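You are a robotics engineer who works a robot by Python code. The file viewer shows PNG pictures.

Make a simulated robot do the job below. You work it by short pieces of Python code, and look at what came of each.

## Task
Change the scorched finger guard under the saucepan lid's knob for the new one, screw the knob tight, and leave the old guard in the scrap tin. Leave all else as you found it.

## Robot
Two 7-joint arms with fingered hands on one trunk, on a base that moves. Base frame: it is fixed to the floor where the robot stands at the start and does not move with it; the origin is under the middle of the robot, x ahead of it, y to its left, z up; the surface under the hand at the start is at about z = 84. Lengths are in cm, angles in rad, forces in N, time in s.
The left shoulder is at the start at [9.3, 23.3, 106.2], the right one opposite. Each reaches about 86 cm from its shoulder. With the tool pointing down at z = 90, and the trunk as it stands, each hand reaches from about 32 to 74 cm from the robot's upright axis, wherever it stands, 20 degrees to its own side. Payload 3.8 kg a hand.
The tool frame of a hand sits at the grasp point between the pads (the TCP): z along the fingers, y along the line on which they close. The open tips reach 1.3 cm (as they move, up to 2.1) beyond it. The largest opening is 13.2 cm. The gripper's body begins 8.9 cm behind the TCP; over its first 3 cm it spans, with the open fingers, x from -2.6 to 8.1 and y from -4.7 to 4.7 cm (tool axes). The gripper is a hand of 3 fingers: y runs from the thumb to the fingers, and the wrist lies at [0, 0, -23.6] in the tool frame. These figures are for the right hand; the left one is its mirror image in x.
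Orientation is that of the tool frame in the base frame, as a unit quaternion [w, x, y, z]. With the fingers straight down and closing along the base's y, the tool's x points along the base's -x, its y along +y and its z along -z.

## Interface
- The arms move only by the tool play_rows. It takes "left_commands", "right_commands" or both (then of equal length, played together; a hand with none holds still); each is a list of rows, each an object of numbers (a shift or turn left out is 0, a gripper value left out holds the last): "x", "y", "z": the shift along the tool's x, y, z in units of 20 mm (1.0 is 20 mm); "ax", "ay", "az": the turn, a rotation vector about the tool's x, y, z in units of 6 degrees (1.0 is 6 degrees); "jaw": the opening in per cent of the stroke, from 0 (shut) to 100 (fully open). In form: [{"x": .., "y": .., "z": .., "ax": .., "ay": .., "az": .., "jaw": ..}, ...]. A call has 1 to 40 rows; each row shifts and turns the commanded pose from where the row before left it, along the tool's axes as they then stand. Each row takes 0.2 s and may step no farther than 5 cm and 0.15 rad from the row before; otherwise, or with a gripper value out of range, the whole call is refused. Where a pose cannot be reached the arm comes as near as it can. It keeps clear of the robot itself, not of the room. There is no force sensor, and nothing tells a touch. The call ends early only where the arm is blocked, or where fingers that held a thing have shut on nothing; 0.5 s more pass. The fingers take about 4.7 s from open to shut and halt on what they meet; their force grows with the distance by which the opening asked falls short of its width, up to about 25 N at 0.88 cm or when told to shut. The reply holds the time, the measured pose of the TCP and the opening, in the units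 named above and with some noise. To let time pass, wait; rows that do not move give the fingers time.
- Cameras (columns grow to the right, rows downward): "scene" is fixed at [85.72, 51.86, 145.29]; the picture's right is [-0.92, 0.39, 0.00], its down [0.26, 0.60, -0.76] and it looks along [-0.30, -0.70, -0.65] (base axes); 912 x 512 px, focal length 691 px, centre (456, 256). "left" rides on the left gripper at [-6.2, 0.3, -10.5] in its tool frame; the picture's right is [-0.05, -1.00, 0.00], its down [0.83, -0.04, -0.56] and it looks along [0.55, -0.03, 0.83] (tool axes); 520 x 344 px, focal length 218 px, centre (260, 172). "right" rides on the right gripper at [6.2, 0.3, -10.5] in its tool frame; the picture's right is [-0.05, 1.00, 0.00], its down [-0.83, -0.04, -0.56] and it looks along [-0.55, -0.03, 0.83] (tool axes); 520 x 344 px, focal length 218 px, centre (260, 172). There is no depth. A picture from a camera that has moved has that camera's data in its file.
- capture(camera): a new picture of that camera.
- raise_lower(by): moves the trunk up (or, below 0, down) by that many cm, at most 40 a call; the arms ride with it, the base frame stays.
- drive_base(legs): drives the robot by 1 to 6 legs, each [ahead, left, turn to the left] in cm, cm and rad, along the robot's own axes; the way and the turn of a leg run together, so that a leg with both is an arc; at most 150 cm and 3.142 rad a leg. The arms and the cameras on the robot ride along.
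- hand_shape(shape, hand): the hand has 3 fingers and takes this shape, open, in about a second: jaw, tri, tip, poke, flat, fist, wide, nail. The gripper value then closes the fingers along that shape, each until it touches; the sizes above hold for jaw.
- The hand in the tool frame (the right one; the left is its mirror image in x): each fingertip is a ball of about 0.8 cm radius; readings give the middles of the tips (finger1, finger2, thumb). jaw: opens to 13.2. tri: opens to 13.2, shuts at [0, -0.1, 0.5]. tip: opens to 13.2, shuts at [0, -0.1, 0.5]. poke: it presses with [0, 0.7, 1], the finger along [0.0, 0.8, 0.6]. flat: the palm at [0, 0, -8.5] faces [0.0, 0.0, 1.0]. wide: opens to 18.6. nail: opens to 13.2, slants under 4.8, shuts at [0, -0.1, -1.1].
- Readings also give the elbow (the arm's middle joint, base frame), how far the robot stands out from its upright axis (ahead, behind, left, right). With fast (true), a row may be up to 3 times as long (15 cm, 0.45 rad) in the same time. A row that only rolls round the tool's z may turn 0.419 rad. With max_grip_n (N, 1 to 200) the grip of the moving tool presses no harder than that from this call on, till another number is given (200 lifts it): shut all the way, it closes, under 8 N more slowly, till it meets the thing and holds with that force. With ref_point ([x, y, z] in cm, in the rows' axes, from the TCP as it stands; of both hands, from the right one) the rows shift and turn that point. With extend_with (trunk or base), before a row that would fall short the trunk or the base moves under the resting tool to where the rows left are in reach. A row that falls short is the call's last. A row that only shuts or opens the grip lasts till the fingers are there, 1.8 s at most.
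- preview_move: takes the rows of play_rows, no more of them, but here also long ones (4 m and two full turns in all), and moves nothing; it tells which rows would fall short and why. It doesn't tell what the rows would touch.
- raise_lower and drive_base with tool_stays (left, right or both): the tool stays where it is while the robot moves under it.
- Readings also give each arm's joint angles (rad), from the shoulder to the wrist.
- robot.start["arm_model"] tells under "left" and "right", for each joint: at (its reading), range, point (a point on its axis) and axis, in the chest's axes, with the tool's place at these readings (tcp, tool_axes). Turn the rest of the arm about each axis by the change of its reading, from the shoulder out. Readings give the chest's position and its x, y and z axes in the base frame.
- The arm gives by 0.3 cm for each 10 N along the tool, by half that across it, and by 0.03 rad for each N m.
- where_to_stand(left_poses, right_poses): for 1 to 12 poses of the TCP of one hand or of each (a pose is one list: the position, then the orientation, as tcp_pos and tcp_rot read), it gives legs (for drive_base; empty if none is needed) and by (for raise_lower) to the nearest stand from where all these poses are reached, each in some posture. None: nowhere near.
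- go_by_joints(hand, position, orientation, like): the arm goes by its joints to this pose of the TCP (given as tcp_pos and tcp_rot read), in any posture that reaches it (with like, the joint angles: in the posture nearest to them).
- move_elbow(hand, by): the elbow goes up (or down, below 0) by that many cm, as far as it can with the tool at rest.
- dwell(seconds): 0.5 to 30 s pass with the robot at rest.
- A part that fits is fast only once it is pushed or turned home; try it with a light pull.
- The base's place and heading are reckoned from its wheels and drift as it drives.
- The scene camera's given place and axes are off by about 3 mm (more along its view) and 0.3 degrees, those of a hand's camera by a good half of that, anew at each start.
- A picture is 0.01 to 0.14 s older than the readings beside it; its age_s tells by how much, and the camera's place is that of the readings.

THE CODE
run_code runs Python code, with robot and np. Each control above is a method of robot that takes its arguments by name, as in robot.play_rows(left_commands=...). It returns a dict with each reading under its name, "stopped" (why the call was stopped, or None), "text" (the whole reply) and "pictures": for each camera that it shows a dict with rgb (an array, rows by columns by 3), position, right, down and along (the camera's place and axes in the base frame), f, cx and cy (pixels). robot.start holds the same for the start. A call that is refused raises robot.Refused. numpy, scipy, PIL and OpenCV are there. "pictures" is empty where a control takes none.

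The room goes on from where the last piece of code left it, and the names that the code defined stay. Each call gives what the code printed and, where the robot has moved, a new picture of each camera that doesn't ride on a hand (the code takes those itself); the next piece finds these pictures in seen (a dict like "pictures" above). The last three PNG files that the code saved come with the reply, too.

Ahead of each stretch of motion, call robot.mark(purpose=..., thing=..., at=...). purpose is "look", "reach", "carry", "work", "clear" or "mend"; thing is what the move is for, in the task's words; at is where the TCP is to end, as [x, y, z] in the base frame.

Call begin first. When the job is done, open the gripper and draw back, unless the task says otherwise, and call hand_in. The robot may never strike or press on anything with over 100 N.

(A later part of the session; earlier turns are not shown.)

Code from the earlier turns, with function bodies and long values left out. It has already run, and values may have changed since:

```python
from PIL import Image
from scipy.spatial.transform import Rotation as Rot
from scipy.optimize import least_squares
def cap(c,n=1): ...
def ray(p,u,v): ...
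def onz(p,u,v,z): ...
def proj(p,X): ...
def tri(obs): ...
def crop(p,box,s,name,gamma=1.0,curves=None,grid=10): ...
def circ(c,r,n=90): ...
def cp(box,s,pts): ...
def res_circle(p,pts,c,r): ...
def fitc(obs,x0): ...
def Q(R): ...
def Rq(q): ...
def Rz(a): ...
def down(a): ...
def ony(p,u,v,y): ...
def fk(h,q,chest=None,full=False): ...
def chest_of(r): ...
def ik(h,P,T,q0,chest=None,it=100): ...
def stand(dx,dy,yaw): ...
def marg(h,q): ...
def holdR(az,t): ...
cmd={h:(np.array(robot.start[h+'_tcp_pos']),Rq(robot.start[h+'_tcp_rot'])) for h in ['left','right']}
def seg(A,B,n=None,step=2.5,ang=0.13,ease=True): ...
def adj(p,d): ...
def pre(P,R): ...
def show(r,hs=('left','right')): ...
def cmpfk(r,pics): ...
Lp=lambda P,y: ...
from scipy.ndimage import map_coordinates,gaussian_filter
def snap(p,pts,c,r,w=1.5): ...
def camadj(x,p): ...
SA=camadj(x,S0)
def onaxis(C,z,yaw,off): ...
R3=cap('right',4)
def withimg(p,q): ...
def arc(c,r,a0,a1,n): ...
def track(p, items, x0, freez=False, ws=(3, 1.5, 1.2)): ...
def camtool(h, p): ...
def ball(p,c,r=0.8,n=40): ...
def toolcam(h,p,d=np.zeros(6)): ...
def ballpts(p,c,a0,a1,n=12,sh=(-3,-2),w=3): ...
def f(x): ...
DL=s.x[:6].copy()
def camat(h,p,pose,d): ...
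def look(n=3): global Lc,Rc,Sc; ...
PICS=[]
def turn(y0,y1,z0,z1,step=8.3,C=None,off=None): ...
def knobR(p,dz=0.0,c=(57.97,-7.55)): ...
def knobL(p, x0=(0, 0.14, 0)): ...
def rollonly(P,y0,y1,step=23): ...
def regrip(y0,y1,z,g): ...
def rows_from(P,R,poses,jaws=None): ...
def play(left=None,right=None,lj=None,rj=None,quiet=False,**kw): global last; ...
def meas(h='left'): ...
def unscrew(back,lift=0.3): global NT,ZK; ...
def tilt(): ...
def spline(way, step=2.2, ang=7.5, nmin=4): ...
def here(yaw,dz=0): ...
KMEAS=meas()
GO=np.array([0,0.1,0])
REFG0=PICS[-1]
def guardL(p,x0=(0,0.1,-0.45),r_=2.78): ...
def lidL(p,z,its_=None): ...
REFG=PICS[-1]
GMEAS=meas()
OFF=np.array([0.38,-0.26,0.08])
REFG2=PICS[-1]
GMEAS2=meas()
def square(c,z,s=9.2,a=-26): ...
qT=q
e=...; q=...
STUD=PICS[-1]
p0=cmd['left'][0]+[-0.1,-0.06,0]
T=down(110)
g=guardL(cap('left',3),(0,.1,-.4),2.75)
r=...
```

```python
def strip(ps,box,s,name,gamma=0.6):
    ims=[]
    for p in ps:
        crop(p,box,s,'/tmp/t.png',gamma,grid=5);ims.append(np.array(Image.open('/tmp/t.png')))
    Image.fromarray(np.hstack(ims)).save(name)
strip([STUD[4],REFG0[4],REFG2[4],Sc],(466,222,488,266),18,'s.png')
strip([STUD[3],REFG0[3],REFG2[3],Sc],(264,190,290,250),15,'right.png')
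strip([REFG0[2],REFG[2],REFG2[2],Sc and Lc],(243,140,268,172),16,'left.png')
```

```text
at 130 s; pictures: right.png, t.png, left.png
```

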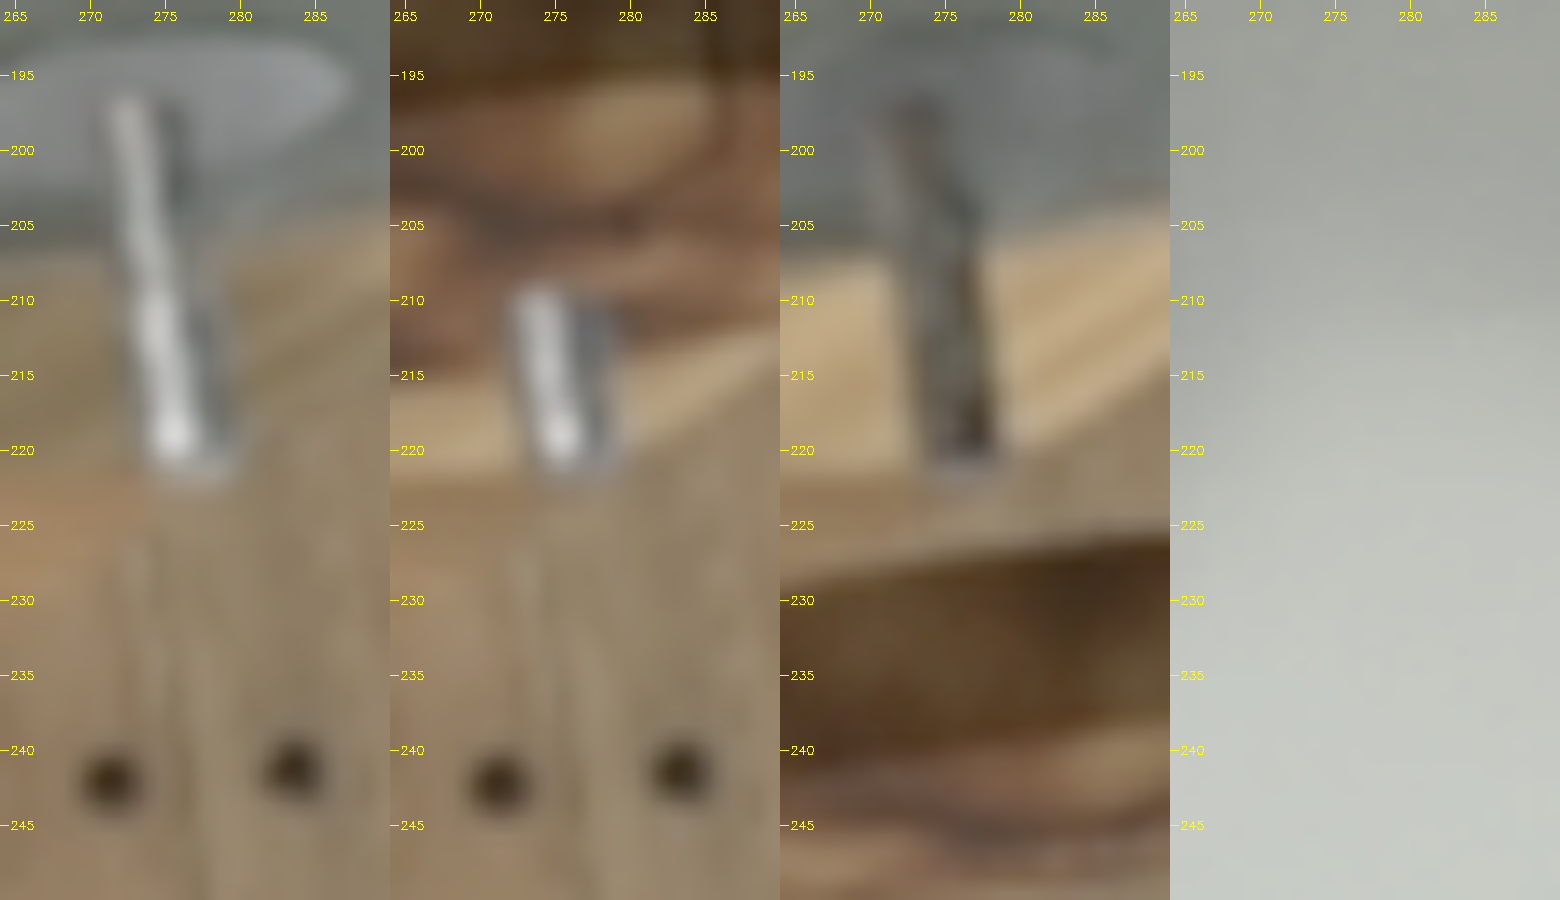

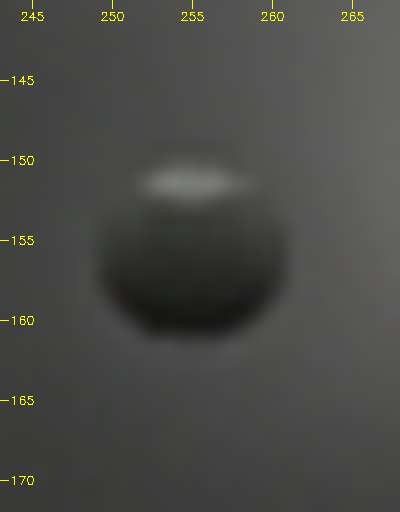

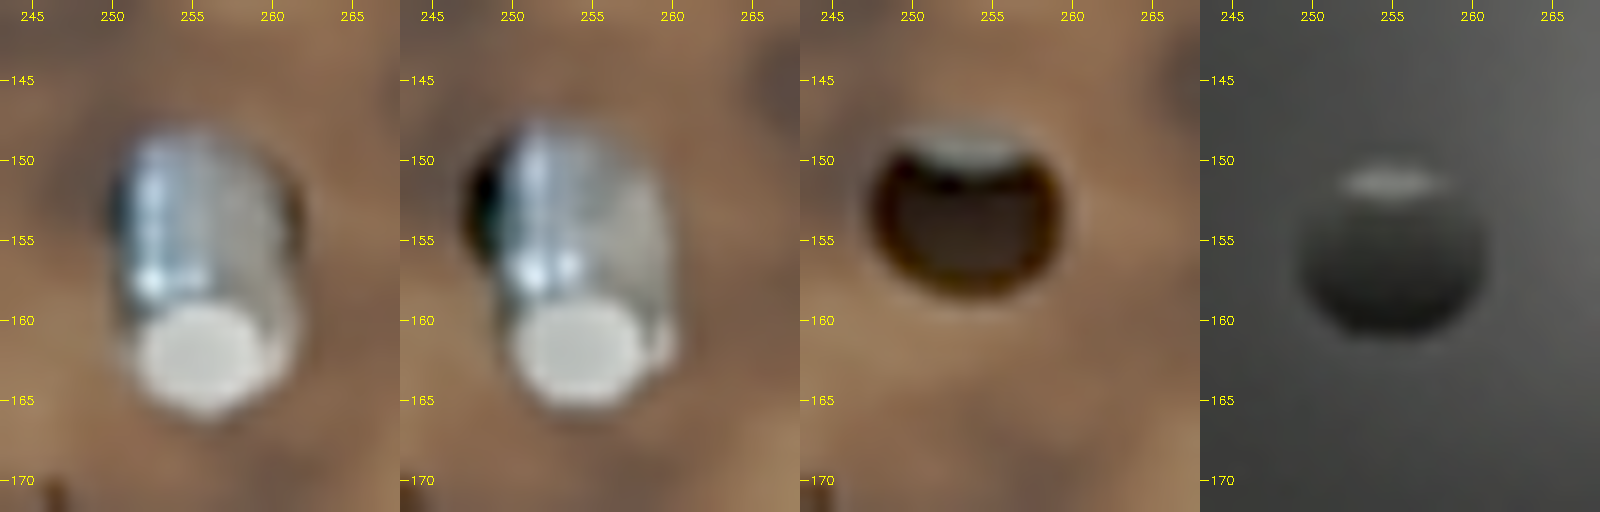

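```python
def lidcam(pic,yaw=110):
    c,rr,l,_,_=pic
    Pc,Tc=camtool('left',l);Pf,Tf=fk('left',rr['left_joint angles'],chest_of(rr));T=Rot.from_matrix([Tc,Tf,Rq(rr['left_tcp_rot'])]).mean().as_matrix()
    q=camat('left',l,(Pc,T),DL)
    x,e=track(q,[(87.9,8.96,yaw-88,yaw-50,24),(87.9,8.96,yaw+50,yaw+78,18),(87.9,8.96,yaw+168,yaw+192,20)],[58,-7.47,0],True)
    return adj(q,np.r_[58-x[0],-7.47-x[1],-x[2],0,0,0]),Pc+np.r_[58-x[0],-7.47-x[1],-x[2]],T
def blob(p,u,v,ru,rv):
    a=p['rgb'].astype(float).mean(2);V,U=np.mgrid[0:a.shape[0],0:a.shape[1]]+.5
    d=((U-u)/ru)**2+((V-v)/rv)**2;bg=np.median(a[(d>1)&(d<1.8)]);w=np.clip(bg-a-0.2*(bg-a[d<1].min()),0,None)*(d<1)
    return (U*w).sum()/w.sum(),(V*w).sum()/w.sum()
q0,P0_,_=lidcam(REFG0);qc,Pc_,_=lidcam(PICS[-1]);q2,P2_,_=lidcam(REFG2)
RA=adj(R3,np.r_[0.0,0.06,0.05,0,0,0]);SB=adj(SA,np.r_[0.36,-0.26,0.05,0,0,0])
st=tri([(q0,255.5,162.3),(RA,276.4,221.4)]);print('stud top',st,'in scene',proj(SB,st[0]))
h0=tri([(q0,255.6,153.4),(RA,275.2,210.3)]);print('old hole',h0,proj(SB,h0[0]))
hs=blob(Sc,475.4,231.7,4.5,3.5);hr=blob(Rc,279.4,239.7,5,1.8);print(hs,hr)
h=tri([(qc,255,155.7),(RA,*hr)]);print('new hole',h,proj(SB,h[0]))
hs2=blob(REFG2[4],477.5,228.8,4.5,3.5);print('old lifted',hs2,tri([(q2,253.3,153.3),(RA,280,247)]),proj(SB,tri([(q2,253.3,153.3),(RA,280,247)])[0]))
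print(P0_,P2_,Pc_)
def fitdisc(obs,x0):
    # a tilted disc: top centre, tilt, radius, thickness
    x=np.array(x0,float)
    def ring(x,top,a):
        R=Rot.from_rotvec([x[3],x[4],0]).as_matrix();t=np.radians(a)
        return x[:3]+np.stack([x[5]*np.cos(t),x[5]*np.sin(t),0*t-(0 if top else x[6])],-1)@R.T
    for w in (3,2,1.2,1.2):
        data=[]
        for p,top,a0,a1,n in obs:
            a=np.linspace(a0,a1,n);uv=proj(p,ring(x,top,a));t=proj(p,ring(x,top,a+.5))-uv;t/=np.linalg.norm(t,axis=1)[:,None];nn=np.stack([t[:,1],-t[:,0]],1)
            img=p['rgb'].astype(float);pts=[]
            for q,n_ in zip(uv,nn):
                s=np.arange(-w-.5,w+.51,.1);xy=q+s[:,None]*n_
                g=sum((lambda v:(v[10:]-v[:-10])**2)(map_coordinates(img[...,k],[xy[:,1]-.5,xy[:,0]-.5],order=1)) for k in range(3))
                wt=np.clip(g-.6*g.max(),0,None)+1e-12;pts.append(q+n_*(s[5:-5]@wt/wt.sum()))
            data.append((p,top,a,np.array(pts),nn))
        f=lambda v:np.concatenate([((proj(p,ring(v,top,a))-pts)*nn).sum(1) for p,top,a,pts,nn in data])
        s=least_squares(f,x,loss='soft_l1',f_scale=.3);x=s.x
    return x.round(3),round(float(np.median(np.abs(s.fun))),2)
def discobs(q,pic):
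    r_=withimg(RA,pic[3]);s_=withimg(SB,pic[4])
    return [(q,1,-120,0,24),(q,0,70,150,16),(q,1,45,160,16),(r_,0,-115,-10,16),(r_,1,-115,-10,16),(s_,0,45,130,10),(s_,1,45,150,10),(s_,1,-125,-70,8)]
print('old on',fitdisc(discobs(q0,REFG0),[58,-7.47,90.45,0,0,2.75,.87]))
print('old up',fitdisc(discobs(q2,REFG2),[58,-7.5,93.3,0,0,2.75,.87]))
print('new',fitdisc(discobs(qc,PICS[-1]),[58,-7.55,92.95,0,0,2.75,.87]))
strip([STUD[4],REFG0[4],REFG2[4],Sc],(466,222,488,266),18,'s.png')
```

```text
stud top (array([58.02809751, -7.37184116, 91.59181611]), [array([0.2, 0. ]), array([ 0.2, -0. ])]) in scene [477.16609766 243.11211855]
old hole (array([58.00366101, -7.37663412, 90.65918924]), [array([-0.1, -0. ]), array([-0.,  0.])]) [477.21772428 248.89676288]
(np.float64(475.4791666666667), np.float64(231.64285714285714)) (np.float64(279.0273890443823), np.float64(239.64794082367055))
new hole (array([58.10184424, -7.61936485, 93.08015356]), [array([0.6, 0. ]), array([ 0.5, -0.1])]) [475.9487987  232.55908907]
old lifted (np.float64(477.87896701929066), np.float64(229.00280024891106)) (array([58.04807958, -7.37257585, 93.60105033]), [array([0.3, 0. ]), array([ 0.2, -0. ])]) [477.26240029 230.23723016]
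[58.13903251 -7.49278724 90.7770017 ] [58.31378691 -7.53526446 93.56141775] [58.14480958 -7.52296313 93.33885195]
old on (array([ 5.8030e+01, -7.3850e+00,  9.0424e+01,  1.3000e-02,  1.0000e-02,
        2.7940e+00,  8.4300e-01]), 0.18)
old up (array([ 5.8030e+01, -7.3570e+00,  9.3412e+01, -6.0000e-03, -7.0000e-03,
        2.7700e+00,  8.5800e-01]), 0.19)
new (array([ 5.8056e+01, -7.6420e+00,  9.2836e+01,  1.2000e-02,  1.2000e-02,
        2.8090e+00,  8.4500e-01]), 0.18)
at 130 s; pictures: t.png, s.png
```

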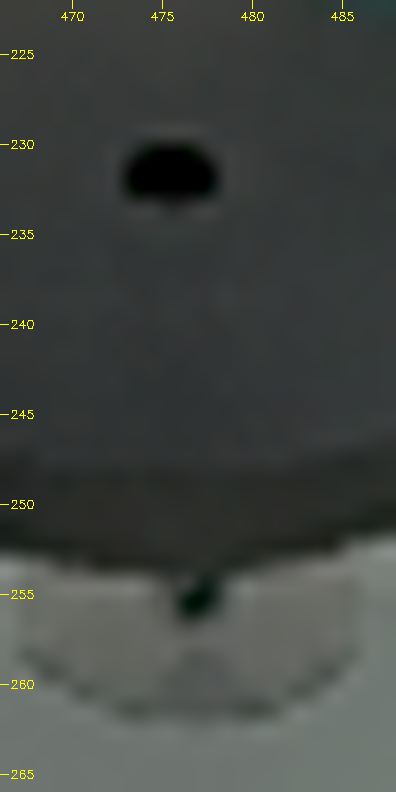

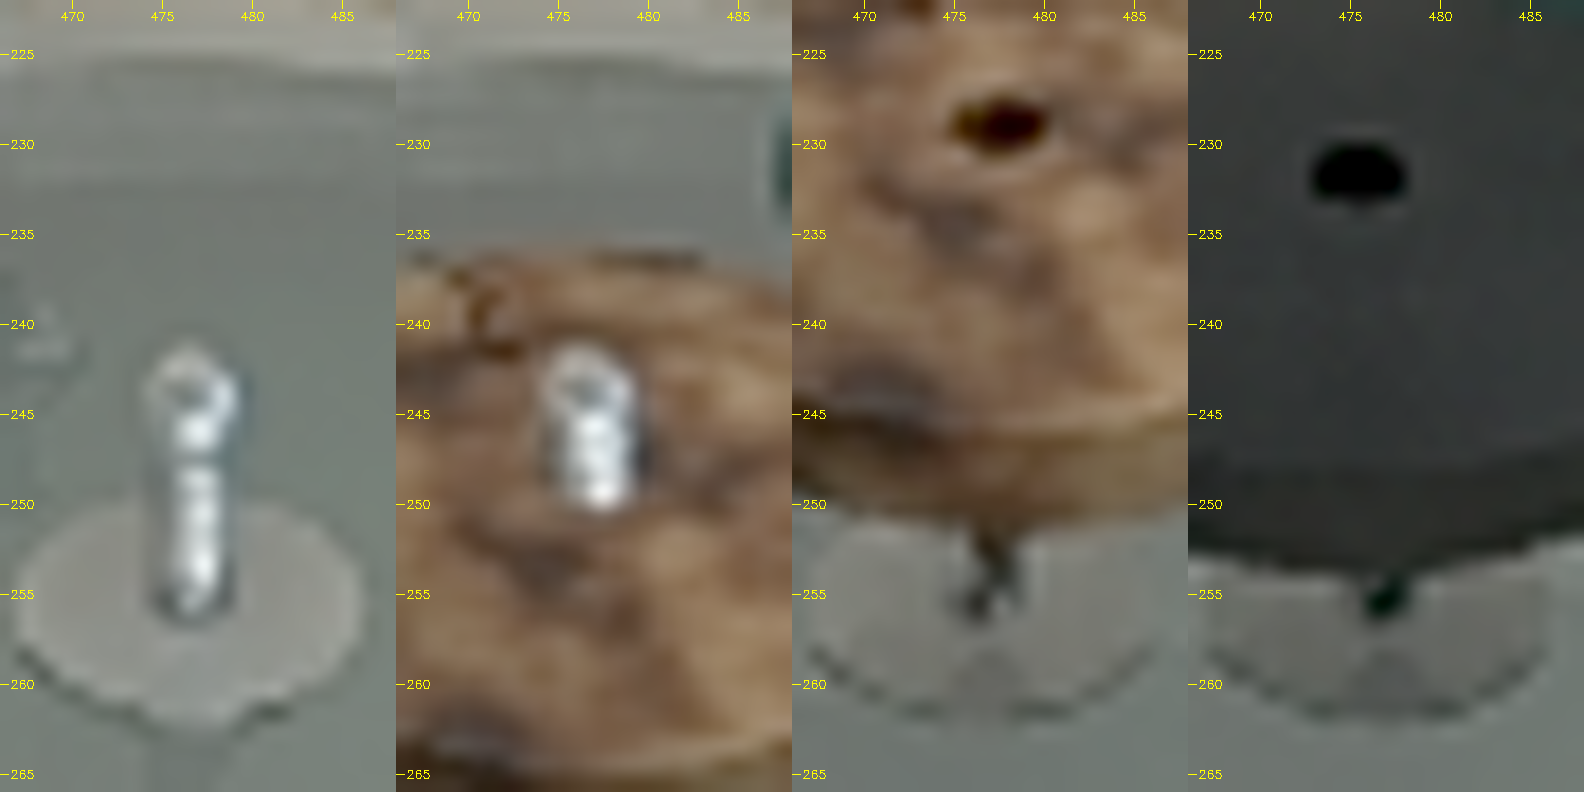

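```python
T=down(110)
r=play(left=[(cmd['left'][0]+[-0.04,0.25,-0.2],T)]);look(6)
qc,Pc_,_=lidcam(PICS[-1]);d=fitdisc(discobs(qc,PICS[-1]),[58.03,-7.4,92.65,0,0,2.8,.85]);print(Pc_,d)
u=proj(SB,d[0][:3]+[0,0,.24])+[-.3,-1];hs=blob(Sc,*u,4.5,3.5);hs=blob(Sc,*hs,4.5,3.5);u=proj(RA,d[0][:3]+[0,0,.24]);hr=blob(Rc,*u,5,2);hr=blob(Rc,*hr,5,1.8)
h=tri([(qc,255,155.7),(RA,*hr)]);print(hs,hr,h,proj(SB,h[0]))
crop(Rc,(200,160,360,290),7,'right.png',0.6)
```

```text
t 130.4 stopped None chest [13.73, -1.46, 105.18] base [9.17, -0.83, -0.14]
  left [58.1  -7.23 93.12] dP [ 0.05 -0.03 -0.12] dR [ 0.0033 -0.0023  0.0004] w 4.87 q [2.438, 0.782, -1.609, 1.618, -1.155, 1.438, 1.785] elb [51.24, 21.62, 119.48] tips [[-1.22, 3.31, 0.47], [1.22, 3.33, 0.5], [0.01, -3.19, 0.37]]
    left cam-cmd [ 0.07  0.03 -0.2 ] [ 0.0014 -0.0036 -0.0013] fk-cmd [-0.06 -0.07 -0.17] [ 0.0002 -0.0032 -0.0005]
    right cam-cmd [-0.   -0.05  0.52] [ 0.0023 -0.0084  0.0003] fk-cmd [-0.1  -0.14  0.47] [ 0.0037 -0.0074 -0.0004]
    lid in scene (array([57.647, -7.189,  0.   ]), 0.25) in right (array([57.933, -7.525,  0.   ]), 0.11)
[58.10003582 -7.26065787 93.05277184] (array([ 5.8008e+01, -7.3640e+00,  9.2569e+01,  1.0000e-02,  1.0000e-02,
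        2.7970e+00,  8.4700e-01]), 0.18)
(np.float64(476.6514285714286), np.float64(234.73142857142855)) (np.float64(278.52166064981947), np.float64(236.77075812274367)) (array([58.03376855, -7.34970069, 92.81828834]), [array([0.3, 0. ]), array([ 0.2, -0. ])]) [477.35092163 235.39565399]
at 130 s; pictures: scene, right.png
```

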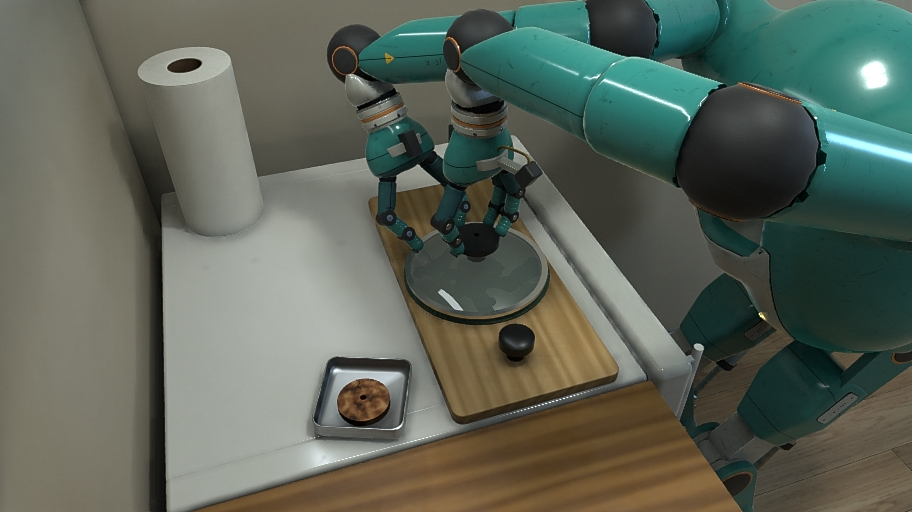

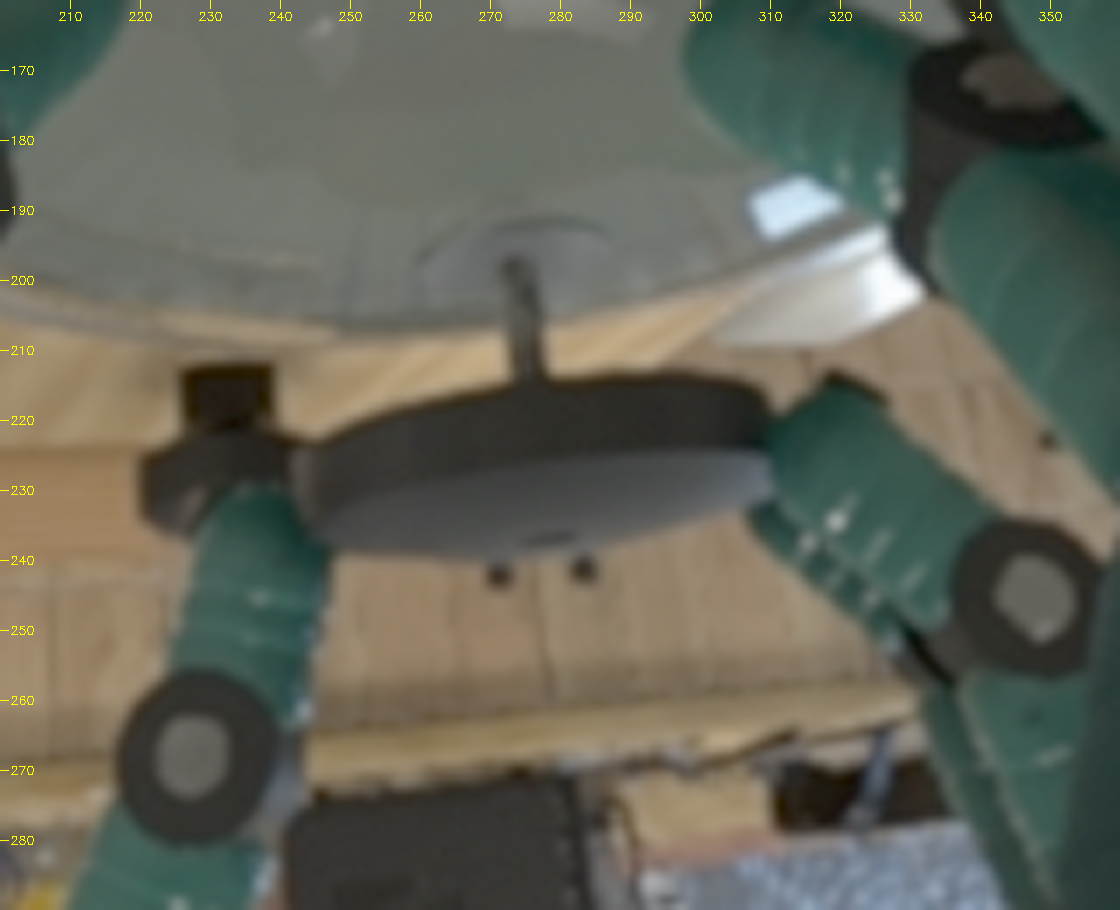

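```python
p0=cmd['left'][0].copy()
r=play(left=[(p0-[0,0,z],T) for z in (0.2,0.45,0.7)]);look(3)
qc,Pc_,_=lidcam(PICS[-1]);d=fitdisc(discobs(qc,PICS[-1]),[58.02,-7.37,91.95,0,0,2.8,.85]);print(Pc_,d)
if d[0][2]<92.08 and not r['stopped']:
    r=play(left=[(p0-[0,0,z],T) for z in (1.1,1.6,2.0,2.26)]);look(4)
    qc,Pc_,_=lidcam(PICS[-1]);d=fitdisc(discobs(qc,PICS[-1]),[58.02,-7.37,90.45,0,0,2.8,.85]);print(Pc_,d)
crop(Sc,(430,205,540,295),8,'s.png',0.6);crop(Rc,(200,160,360,290),7,'right.png',0.6);crop(Lc,(170,80,340,210),6,'left.png',0.7)
```

```text
t 131.5 stopped None chest [13.72, -1.46, 105.18] base [9.17, -0.83, -0.14]
  left [57.92 -7.25 92.44] dP [-0.13 -0.05 -0.1 ] dR [ 0.0033 -0.0023  0.0004] w 4.87 q [2.429, 0.78, -1.614, 1.625, -1.164, 1.426, 1.791] elb [51.77, 21.72, 119.27] tips [[-1.22, 3.31, 0.47], [1.22, 3.33, 0.5], [0.01, -3.19, 0.37]]
    left cam-cmd [-0.04 -0.01 -0.19] [ 0.0011 -0.0034  0.0011] fk-cmd [-0.09 -0.09 -0.12] [-0.     -0.0034  0.0005]
    right cam-cmd [-0.04 -0.08  0.55] [ 0.0018 -0.0069  0.0009] fk-cmd [-0.12 -0.1   0.51] [ 0.0042 -0.0062  0.0022]
    lid in scene (array([57.639, -7.194,  0.   ]), 0.21) in right (array([57.979, -7.523,  0.   ]), 0.09)
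[58.0445457  -7.30038668 92.42666507] (array([ 5.7958e+01, -7.4120e+00,  9.1925e+01,  6.0000e-03,  1.3000e-02,
        2.8000e+00,  8.5700e-01]), 0.23)
t 132.8 stopped None chest [13.73, -1.47, 105.18] base [9.17, -0.83, -0.14]
  left [57.95 -7.24 90.9 ] dP [-0.1  -0.04 -0.08] dR [ 0.0033 -0.0023  0.0004] w 4.87 q [2.407, 0.775, -1.625, 1.639, -1.187, 1.401, 1.801] elb [51.51, 21.74, 118.44] tips [[-1.22, 3.31, 0.47], [1.22, 3.33, 0.5], [0.01, -3.19, 0.37]]
    left cam-cmd [ 0.04 -0.02 -0.14] [ 0.0004 -0.004  -0.0009] fk-cmd [-0.08 -0.09 -0.09] [ 0.0011 -0.0039 -0.0005]
    right cam-cmd [-0.02 -0.06  0.53] [ 0.0011 -0.0068  0.0012] fk-cmd [-0.14 -0.04  0.48] [ 0.0032 -0.0057  0.0039]
    lid in scene (array([57.64 , -7.195,  0.   ]), 0.21) in right (array([57.961, -7.519,  0.   ]), 0.12)
[58.11102403 -7.33594389 90.85240985] (array([ 5.8004e+01, -7.4090e+00,  9.0430e+01,  9.0000e-03,  9.0000e-03,
        2.7850e+00,  8.3500e-01]), 0.16)
at 133 s; pictures: scene, s.png, right.png, left.png
```

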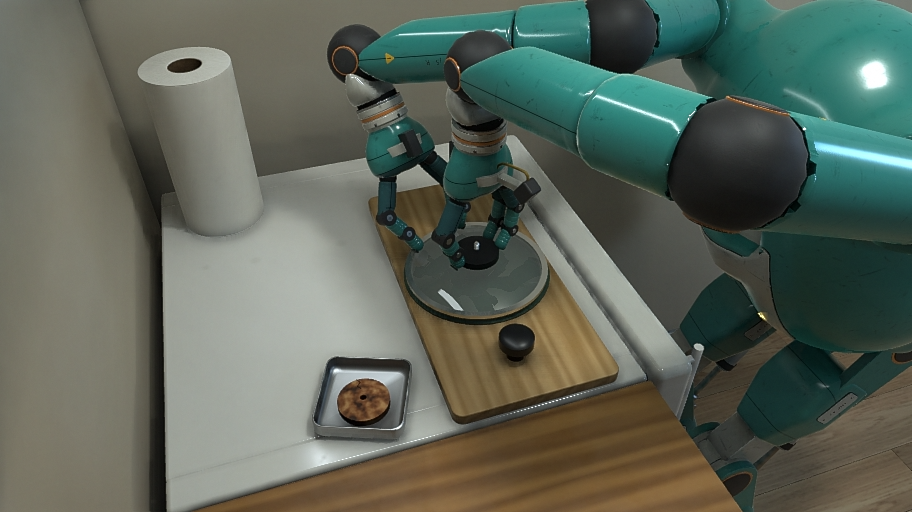

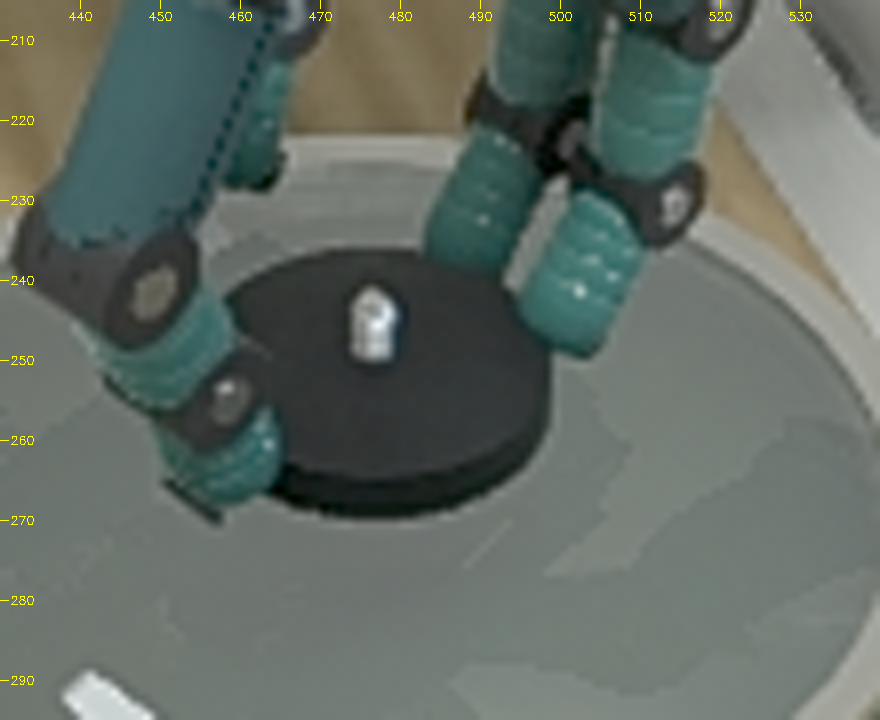

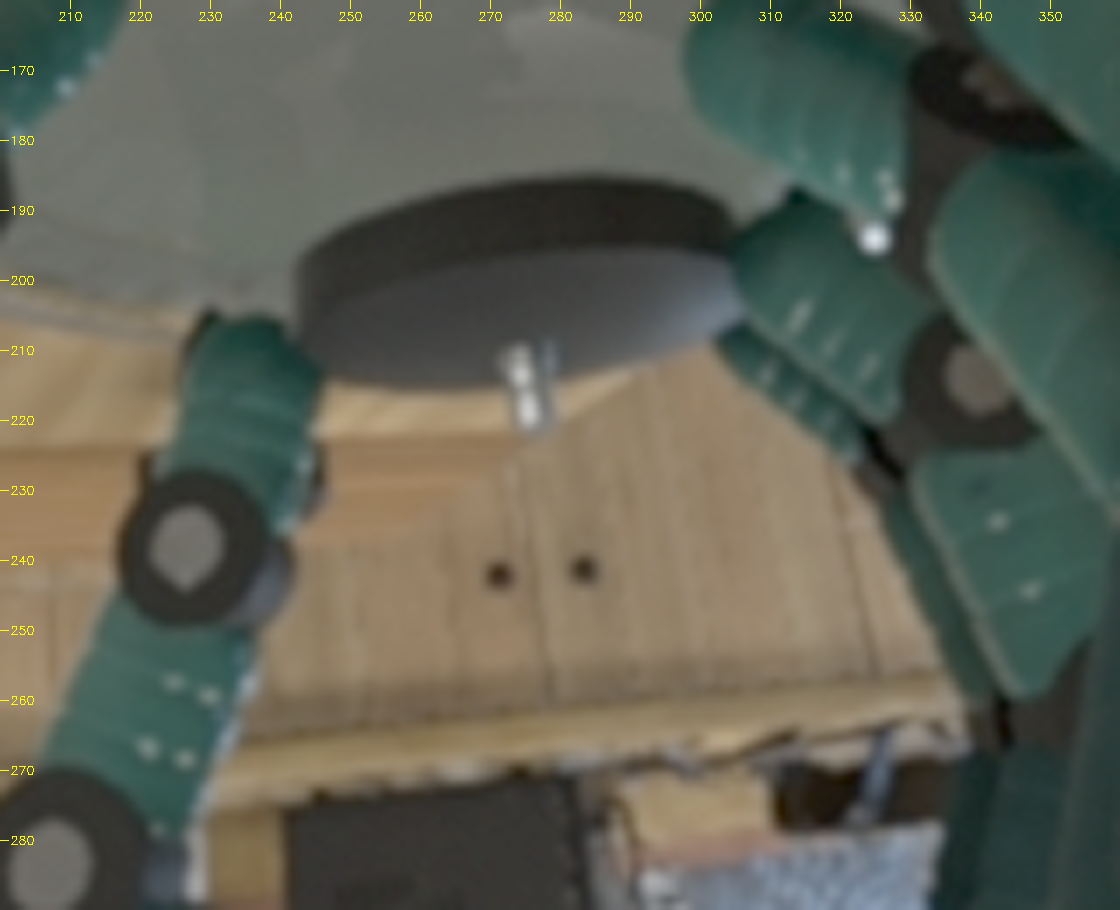

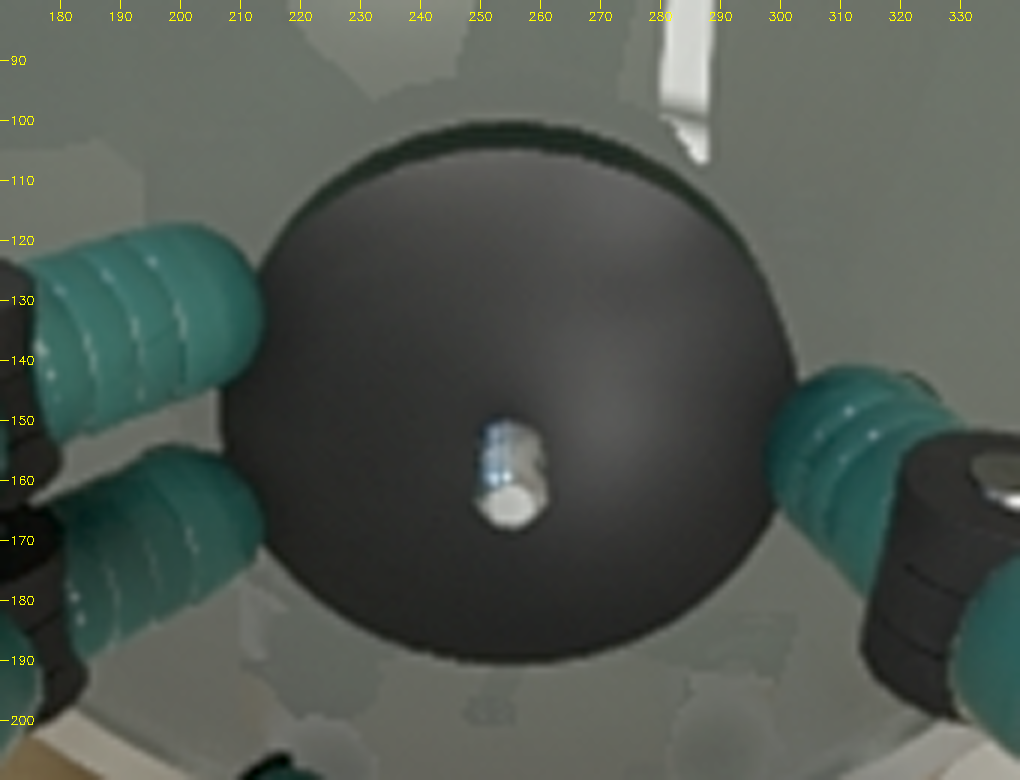

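```python
robot.mark(purpose='clear',thing='new finger guard',at=[float(v) for v in cmd['left'][0]])
r=play(left=[cmd['left']],lj=[48],quiet=True)
t=KMEAS[0]+[0.05,0.05,0.15];print(t)
ps=spline([here(110),here(110,2.6),[58.8,0,94.4,110],[t[0],t[1],92.0,110],list(t)+[110]],step=1.9)
robot.mark(purpose='reach',thing="saucepan lid's knob",at=[float(v) for v in t])
r=play(left=ps,lj=[48]*4+[41]*(len(ps)-4));look(4);print(knobL(Lc,(0,.1,.2)))
crop(Sc,(430,225,590,375),6,'s.png',0.6);crop(Rc,(200,160,360,290),7,'right.png',0.6);crop(Lc,(170,80,340,210),6,'left.png',0.7)
```

```text
[59.73076299  7.02381341 89.34430592]
t 137.2 stopped None chest [13.81, -1.33, 104.98] base [9.17, -0.83, -0.14]
  left [59.71  6.95 89.07] dP [-0.02 -0.08 -0.27] dR [ 0.0033 -0.0023  0.0004] w 5.43 q [2.337, 1.18, -1.662, 1.897, -1.258, 1.391, 1.646] elb [49.16, 34.47, 117.24] tips [[-1.13, 3.56, 0.51], [1.28, 3.52, 0.52], [-0.03, -3.64, 0.38]]
    left cam-cmd [-0.06 -0.1  -0.23] [-0.0004 -0.0032  0.0002] fk-cmd [ 0.    0.1  -0.27] [ 0.0015 -0.0022  0.0016]
    right cam-cmd [-0.05 -0.06  0.53] [ 0.001  -0.0057  0.0014] fk-cmd [-0.08 -0.03  0.45] [ 0.0005 -0.0056  0.0012]
    lid in scene (array([57.628, -7.172,  0.   ]), 0.34) in right (array([57.984, -7.517,  0.   ]), 0.09)
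(array([0.013, 0.149, 0.334]), 0.07)
at 137 s; pictures: scene, s.png, right.png, left.png
```

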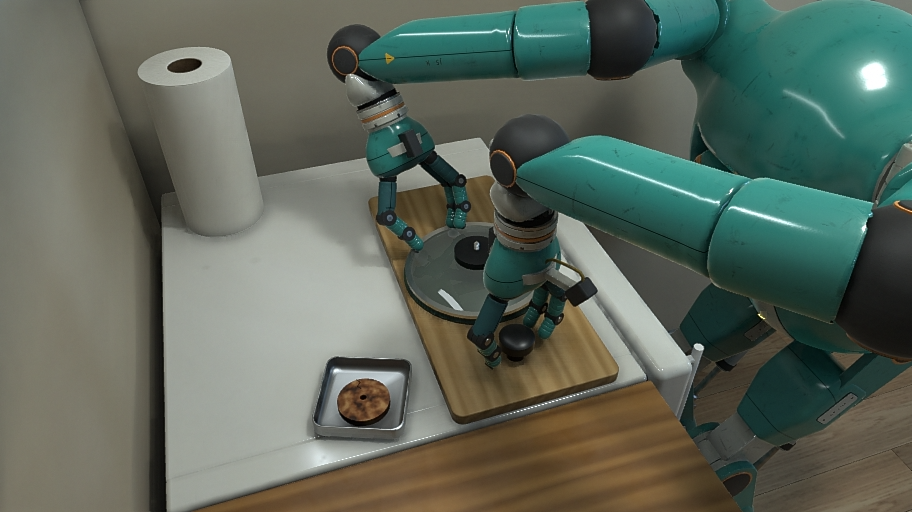

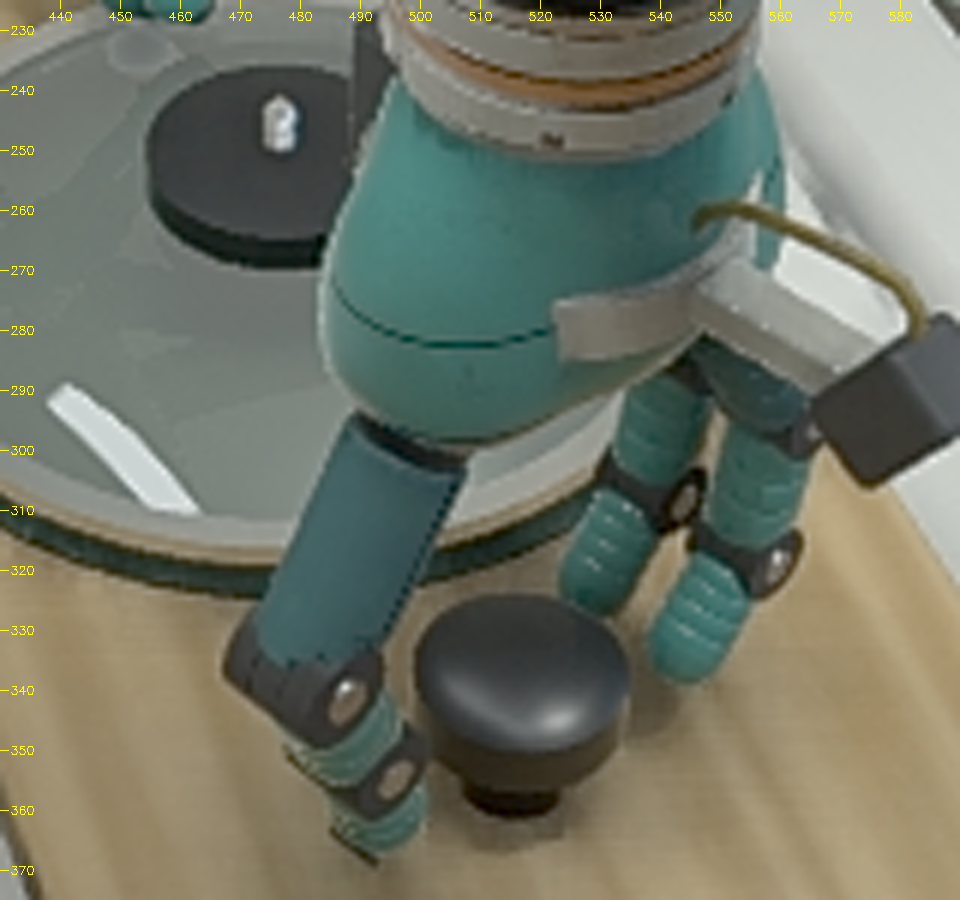

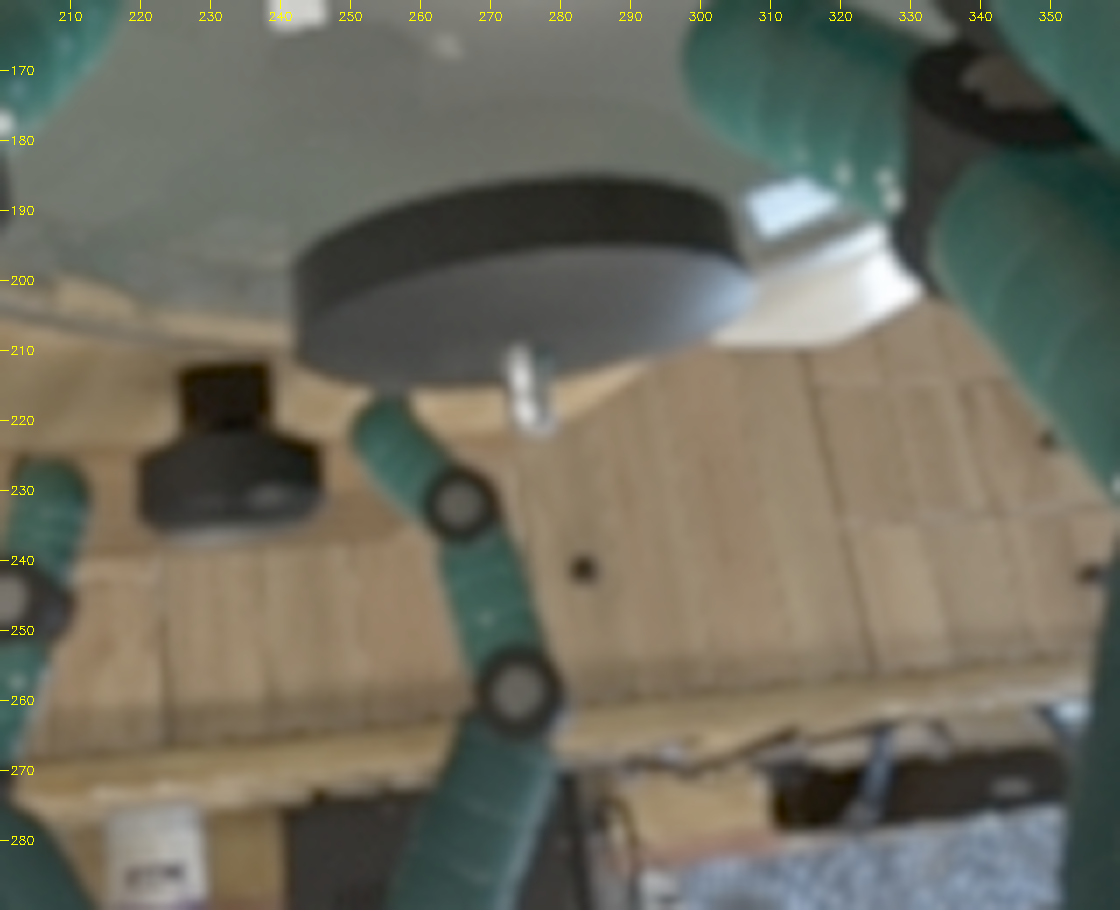

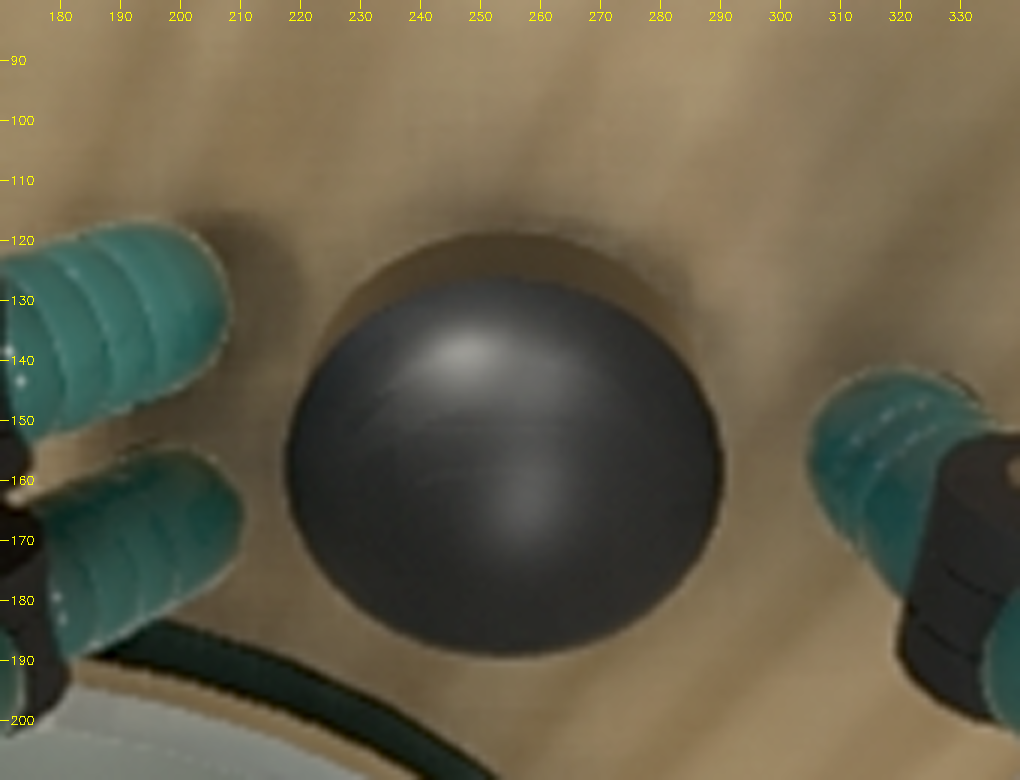

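```python
e=(cmd['left'][0]+[0,0,0.24],cmd['left'][1])
r=play(left=[e,e],lj=[36,0],max_grip_n=14);print(knobL(cap('left',3),(0,.1,.1)),meas()[0])
if 2.9<r['left_grip_width']<3.9 and not r['stopped']:
    tgt=np.array([58.10,-7.28,94.95])
    ps=spline([here(110),here(110,2.2),[59.2,2.5,94.4,112],[58.3,-5.5,95.5,115],list(tgt)+[115]],step=1.7)
    robot.mark(purpose='carry',thing="saucepan lid's knob",at=[58.1,-7.3,94.0])
    r=play(left=ps)
look(6);print(knobL(Lc,(0,.1,.1)))
crop(Sc,(430,185,540,275),8,'s.png',0.55);crop(Rc,(220,175,340,295),9,'right.png',0.6);crop(Lc,(100,0,420,240),4,'left.png',0.7)
```

```text
t 138.9 stopped None chest [13.81, -1.33, 105.0] base [9.17, -0.83, -0.14]
  left [59.59  6.96 89.4 ] dP [-0.14 -0.07 -0.18] dR [ 0.0033 -0.0023  0.0004] w 3.3 q [2.356, 1.182, -1.682, 1.899, -1.248, 1.382, 1.641] elb [48.73, 34.71, 117.42] tips [[-1.23, 2.39, 0.42], [1.26, 2.54, 0.51], [-0.03, -2.4, 0.4]]
(array([-0.055,  0.222,  0.101]), 0.09) [59.66421551  7.04512968 89.35116537]
t 142.0 stopped None chest [13.82, -1.33, 105.02] base [9.17, -0.83, -0.14]
  left [58.05 -7.26 94.86] dP [-0.06  0.02 -0.08] dR [-0.0011 -0.0017  0.0056] w 3.3 q [2.473, 0.784, -1.609, 1.593, -1.121, 1.463, 1.857] elb [50.72, 21.5, 120.36] tips [[-1.23, 2.39, 0.42], [1.26, 2.54, 0.51], [-0.03, -2.4, 0.4]]
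    left cam-cmd [ 0.02 -0.04 -0.28] [-0.001  -0.0004  0.0019] fk-cmd [ 0.02  0.1  -0.23] [-0.0002 -0.0015  0.004 ]
    right cam-cmd [-0.01 -0.06  0.53] [ 0.0013 -0.0066  0.0009] fk-cmd [-0.04  0.07  0.45] [ 0.0034 -0.0059  0.0029]
    lid in scene (array([57.645, -7.192,  0.   ]), 0.24) in right (array([57.954, -7.526,  0.   ]), 0.13)
(array([-0.052,  0.219,  0.109]), 0.06)
at 142 s; pictures: scene, s.png, right.png, left.png
```

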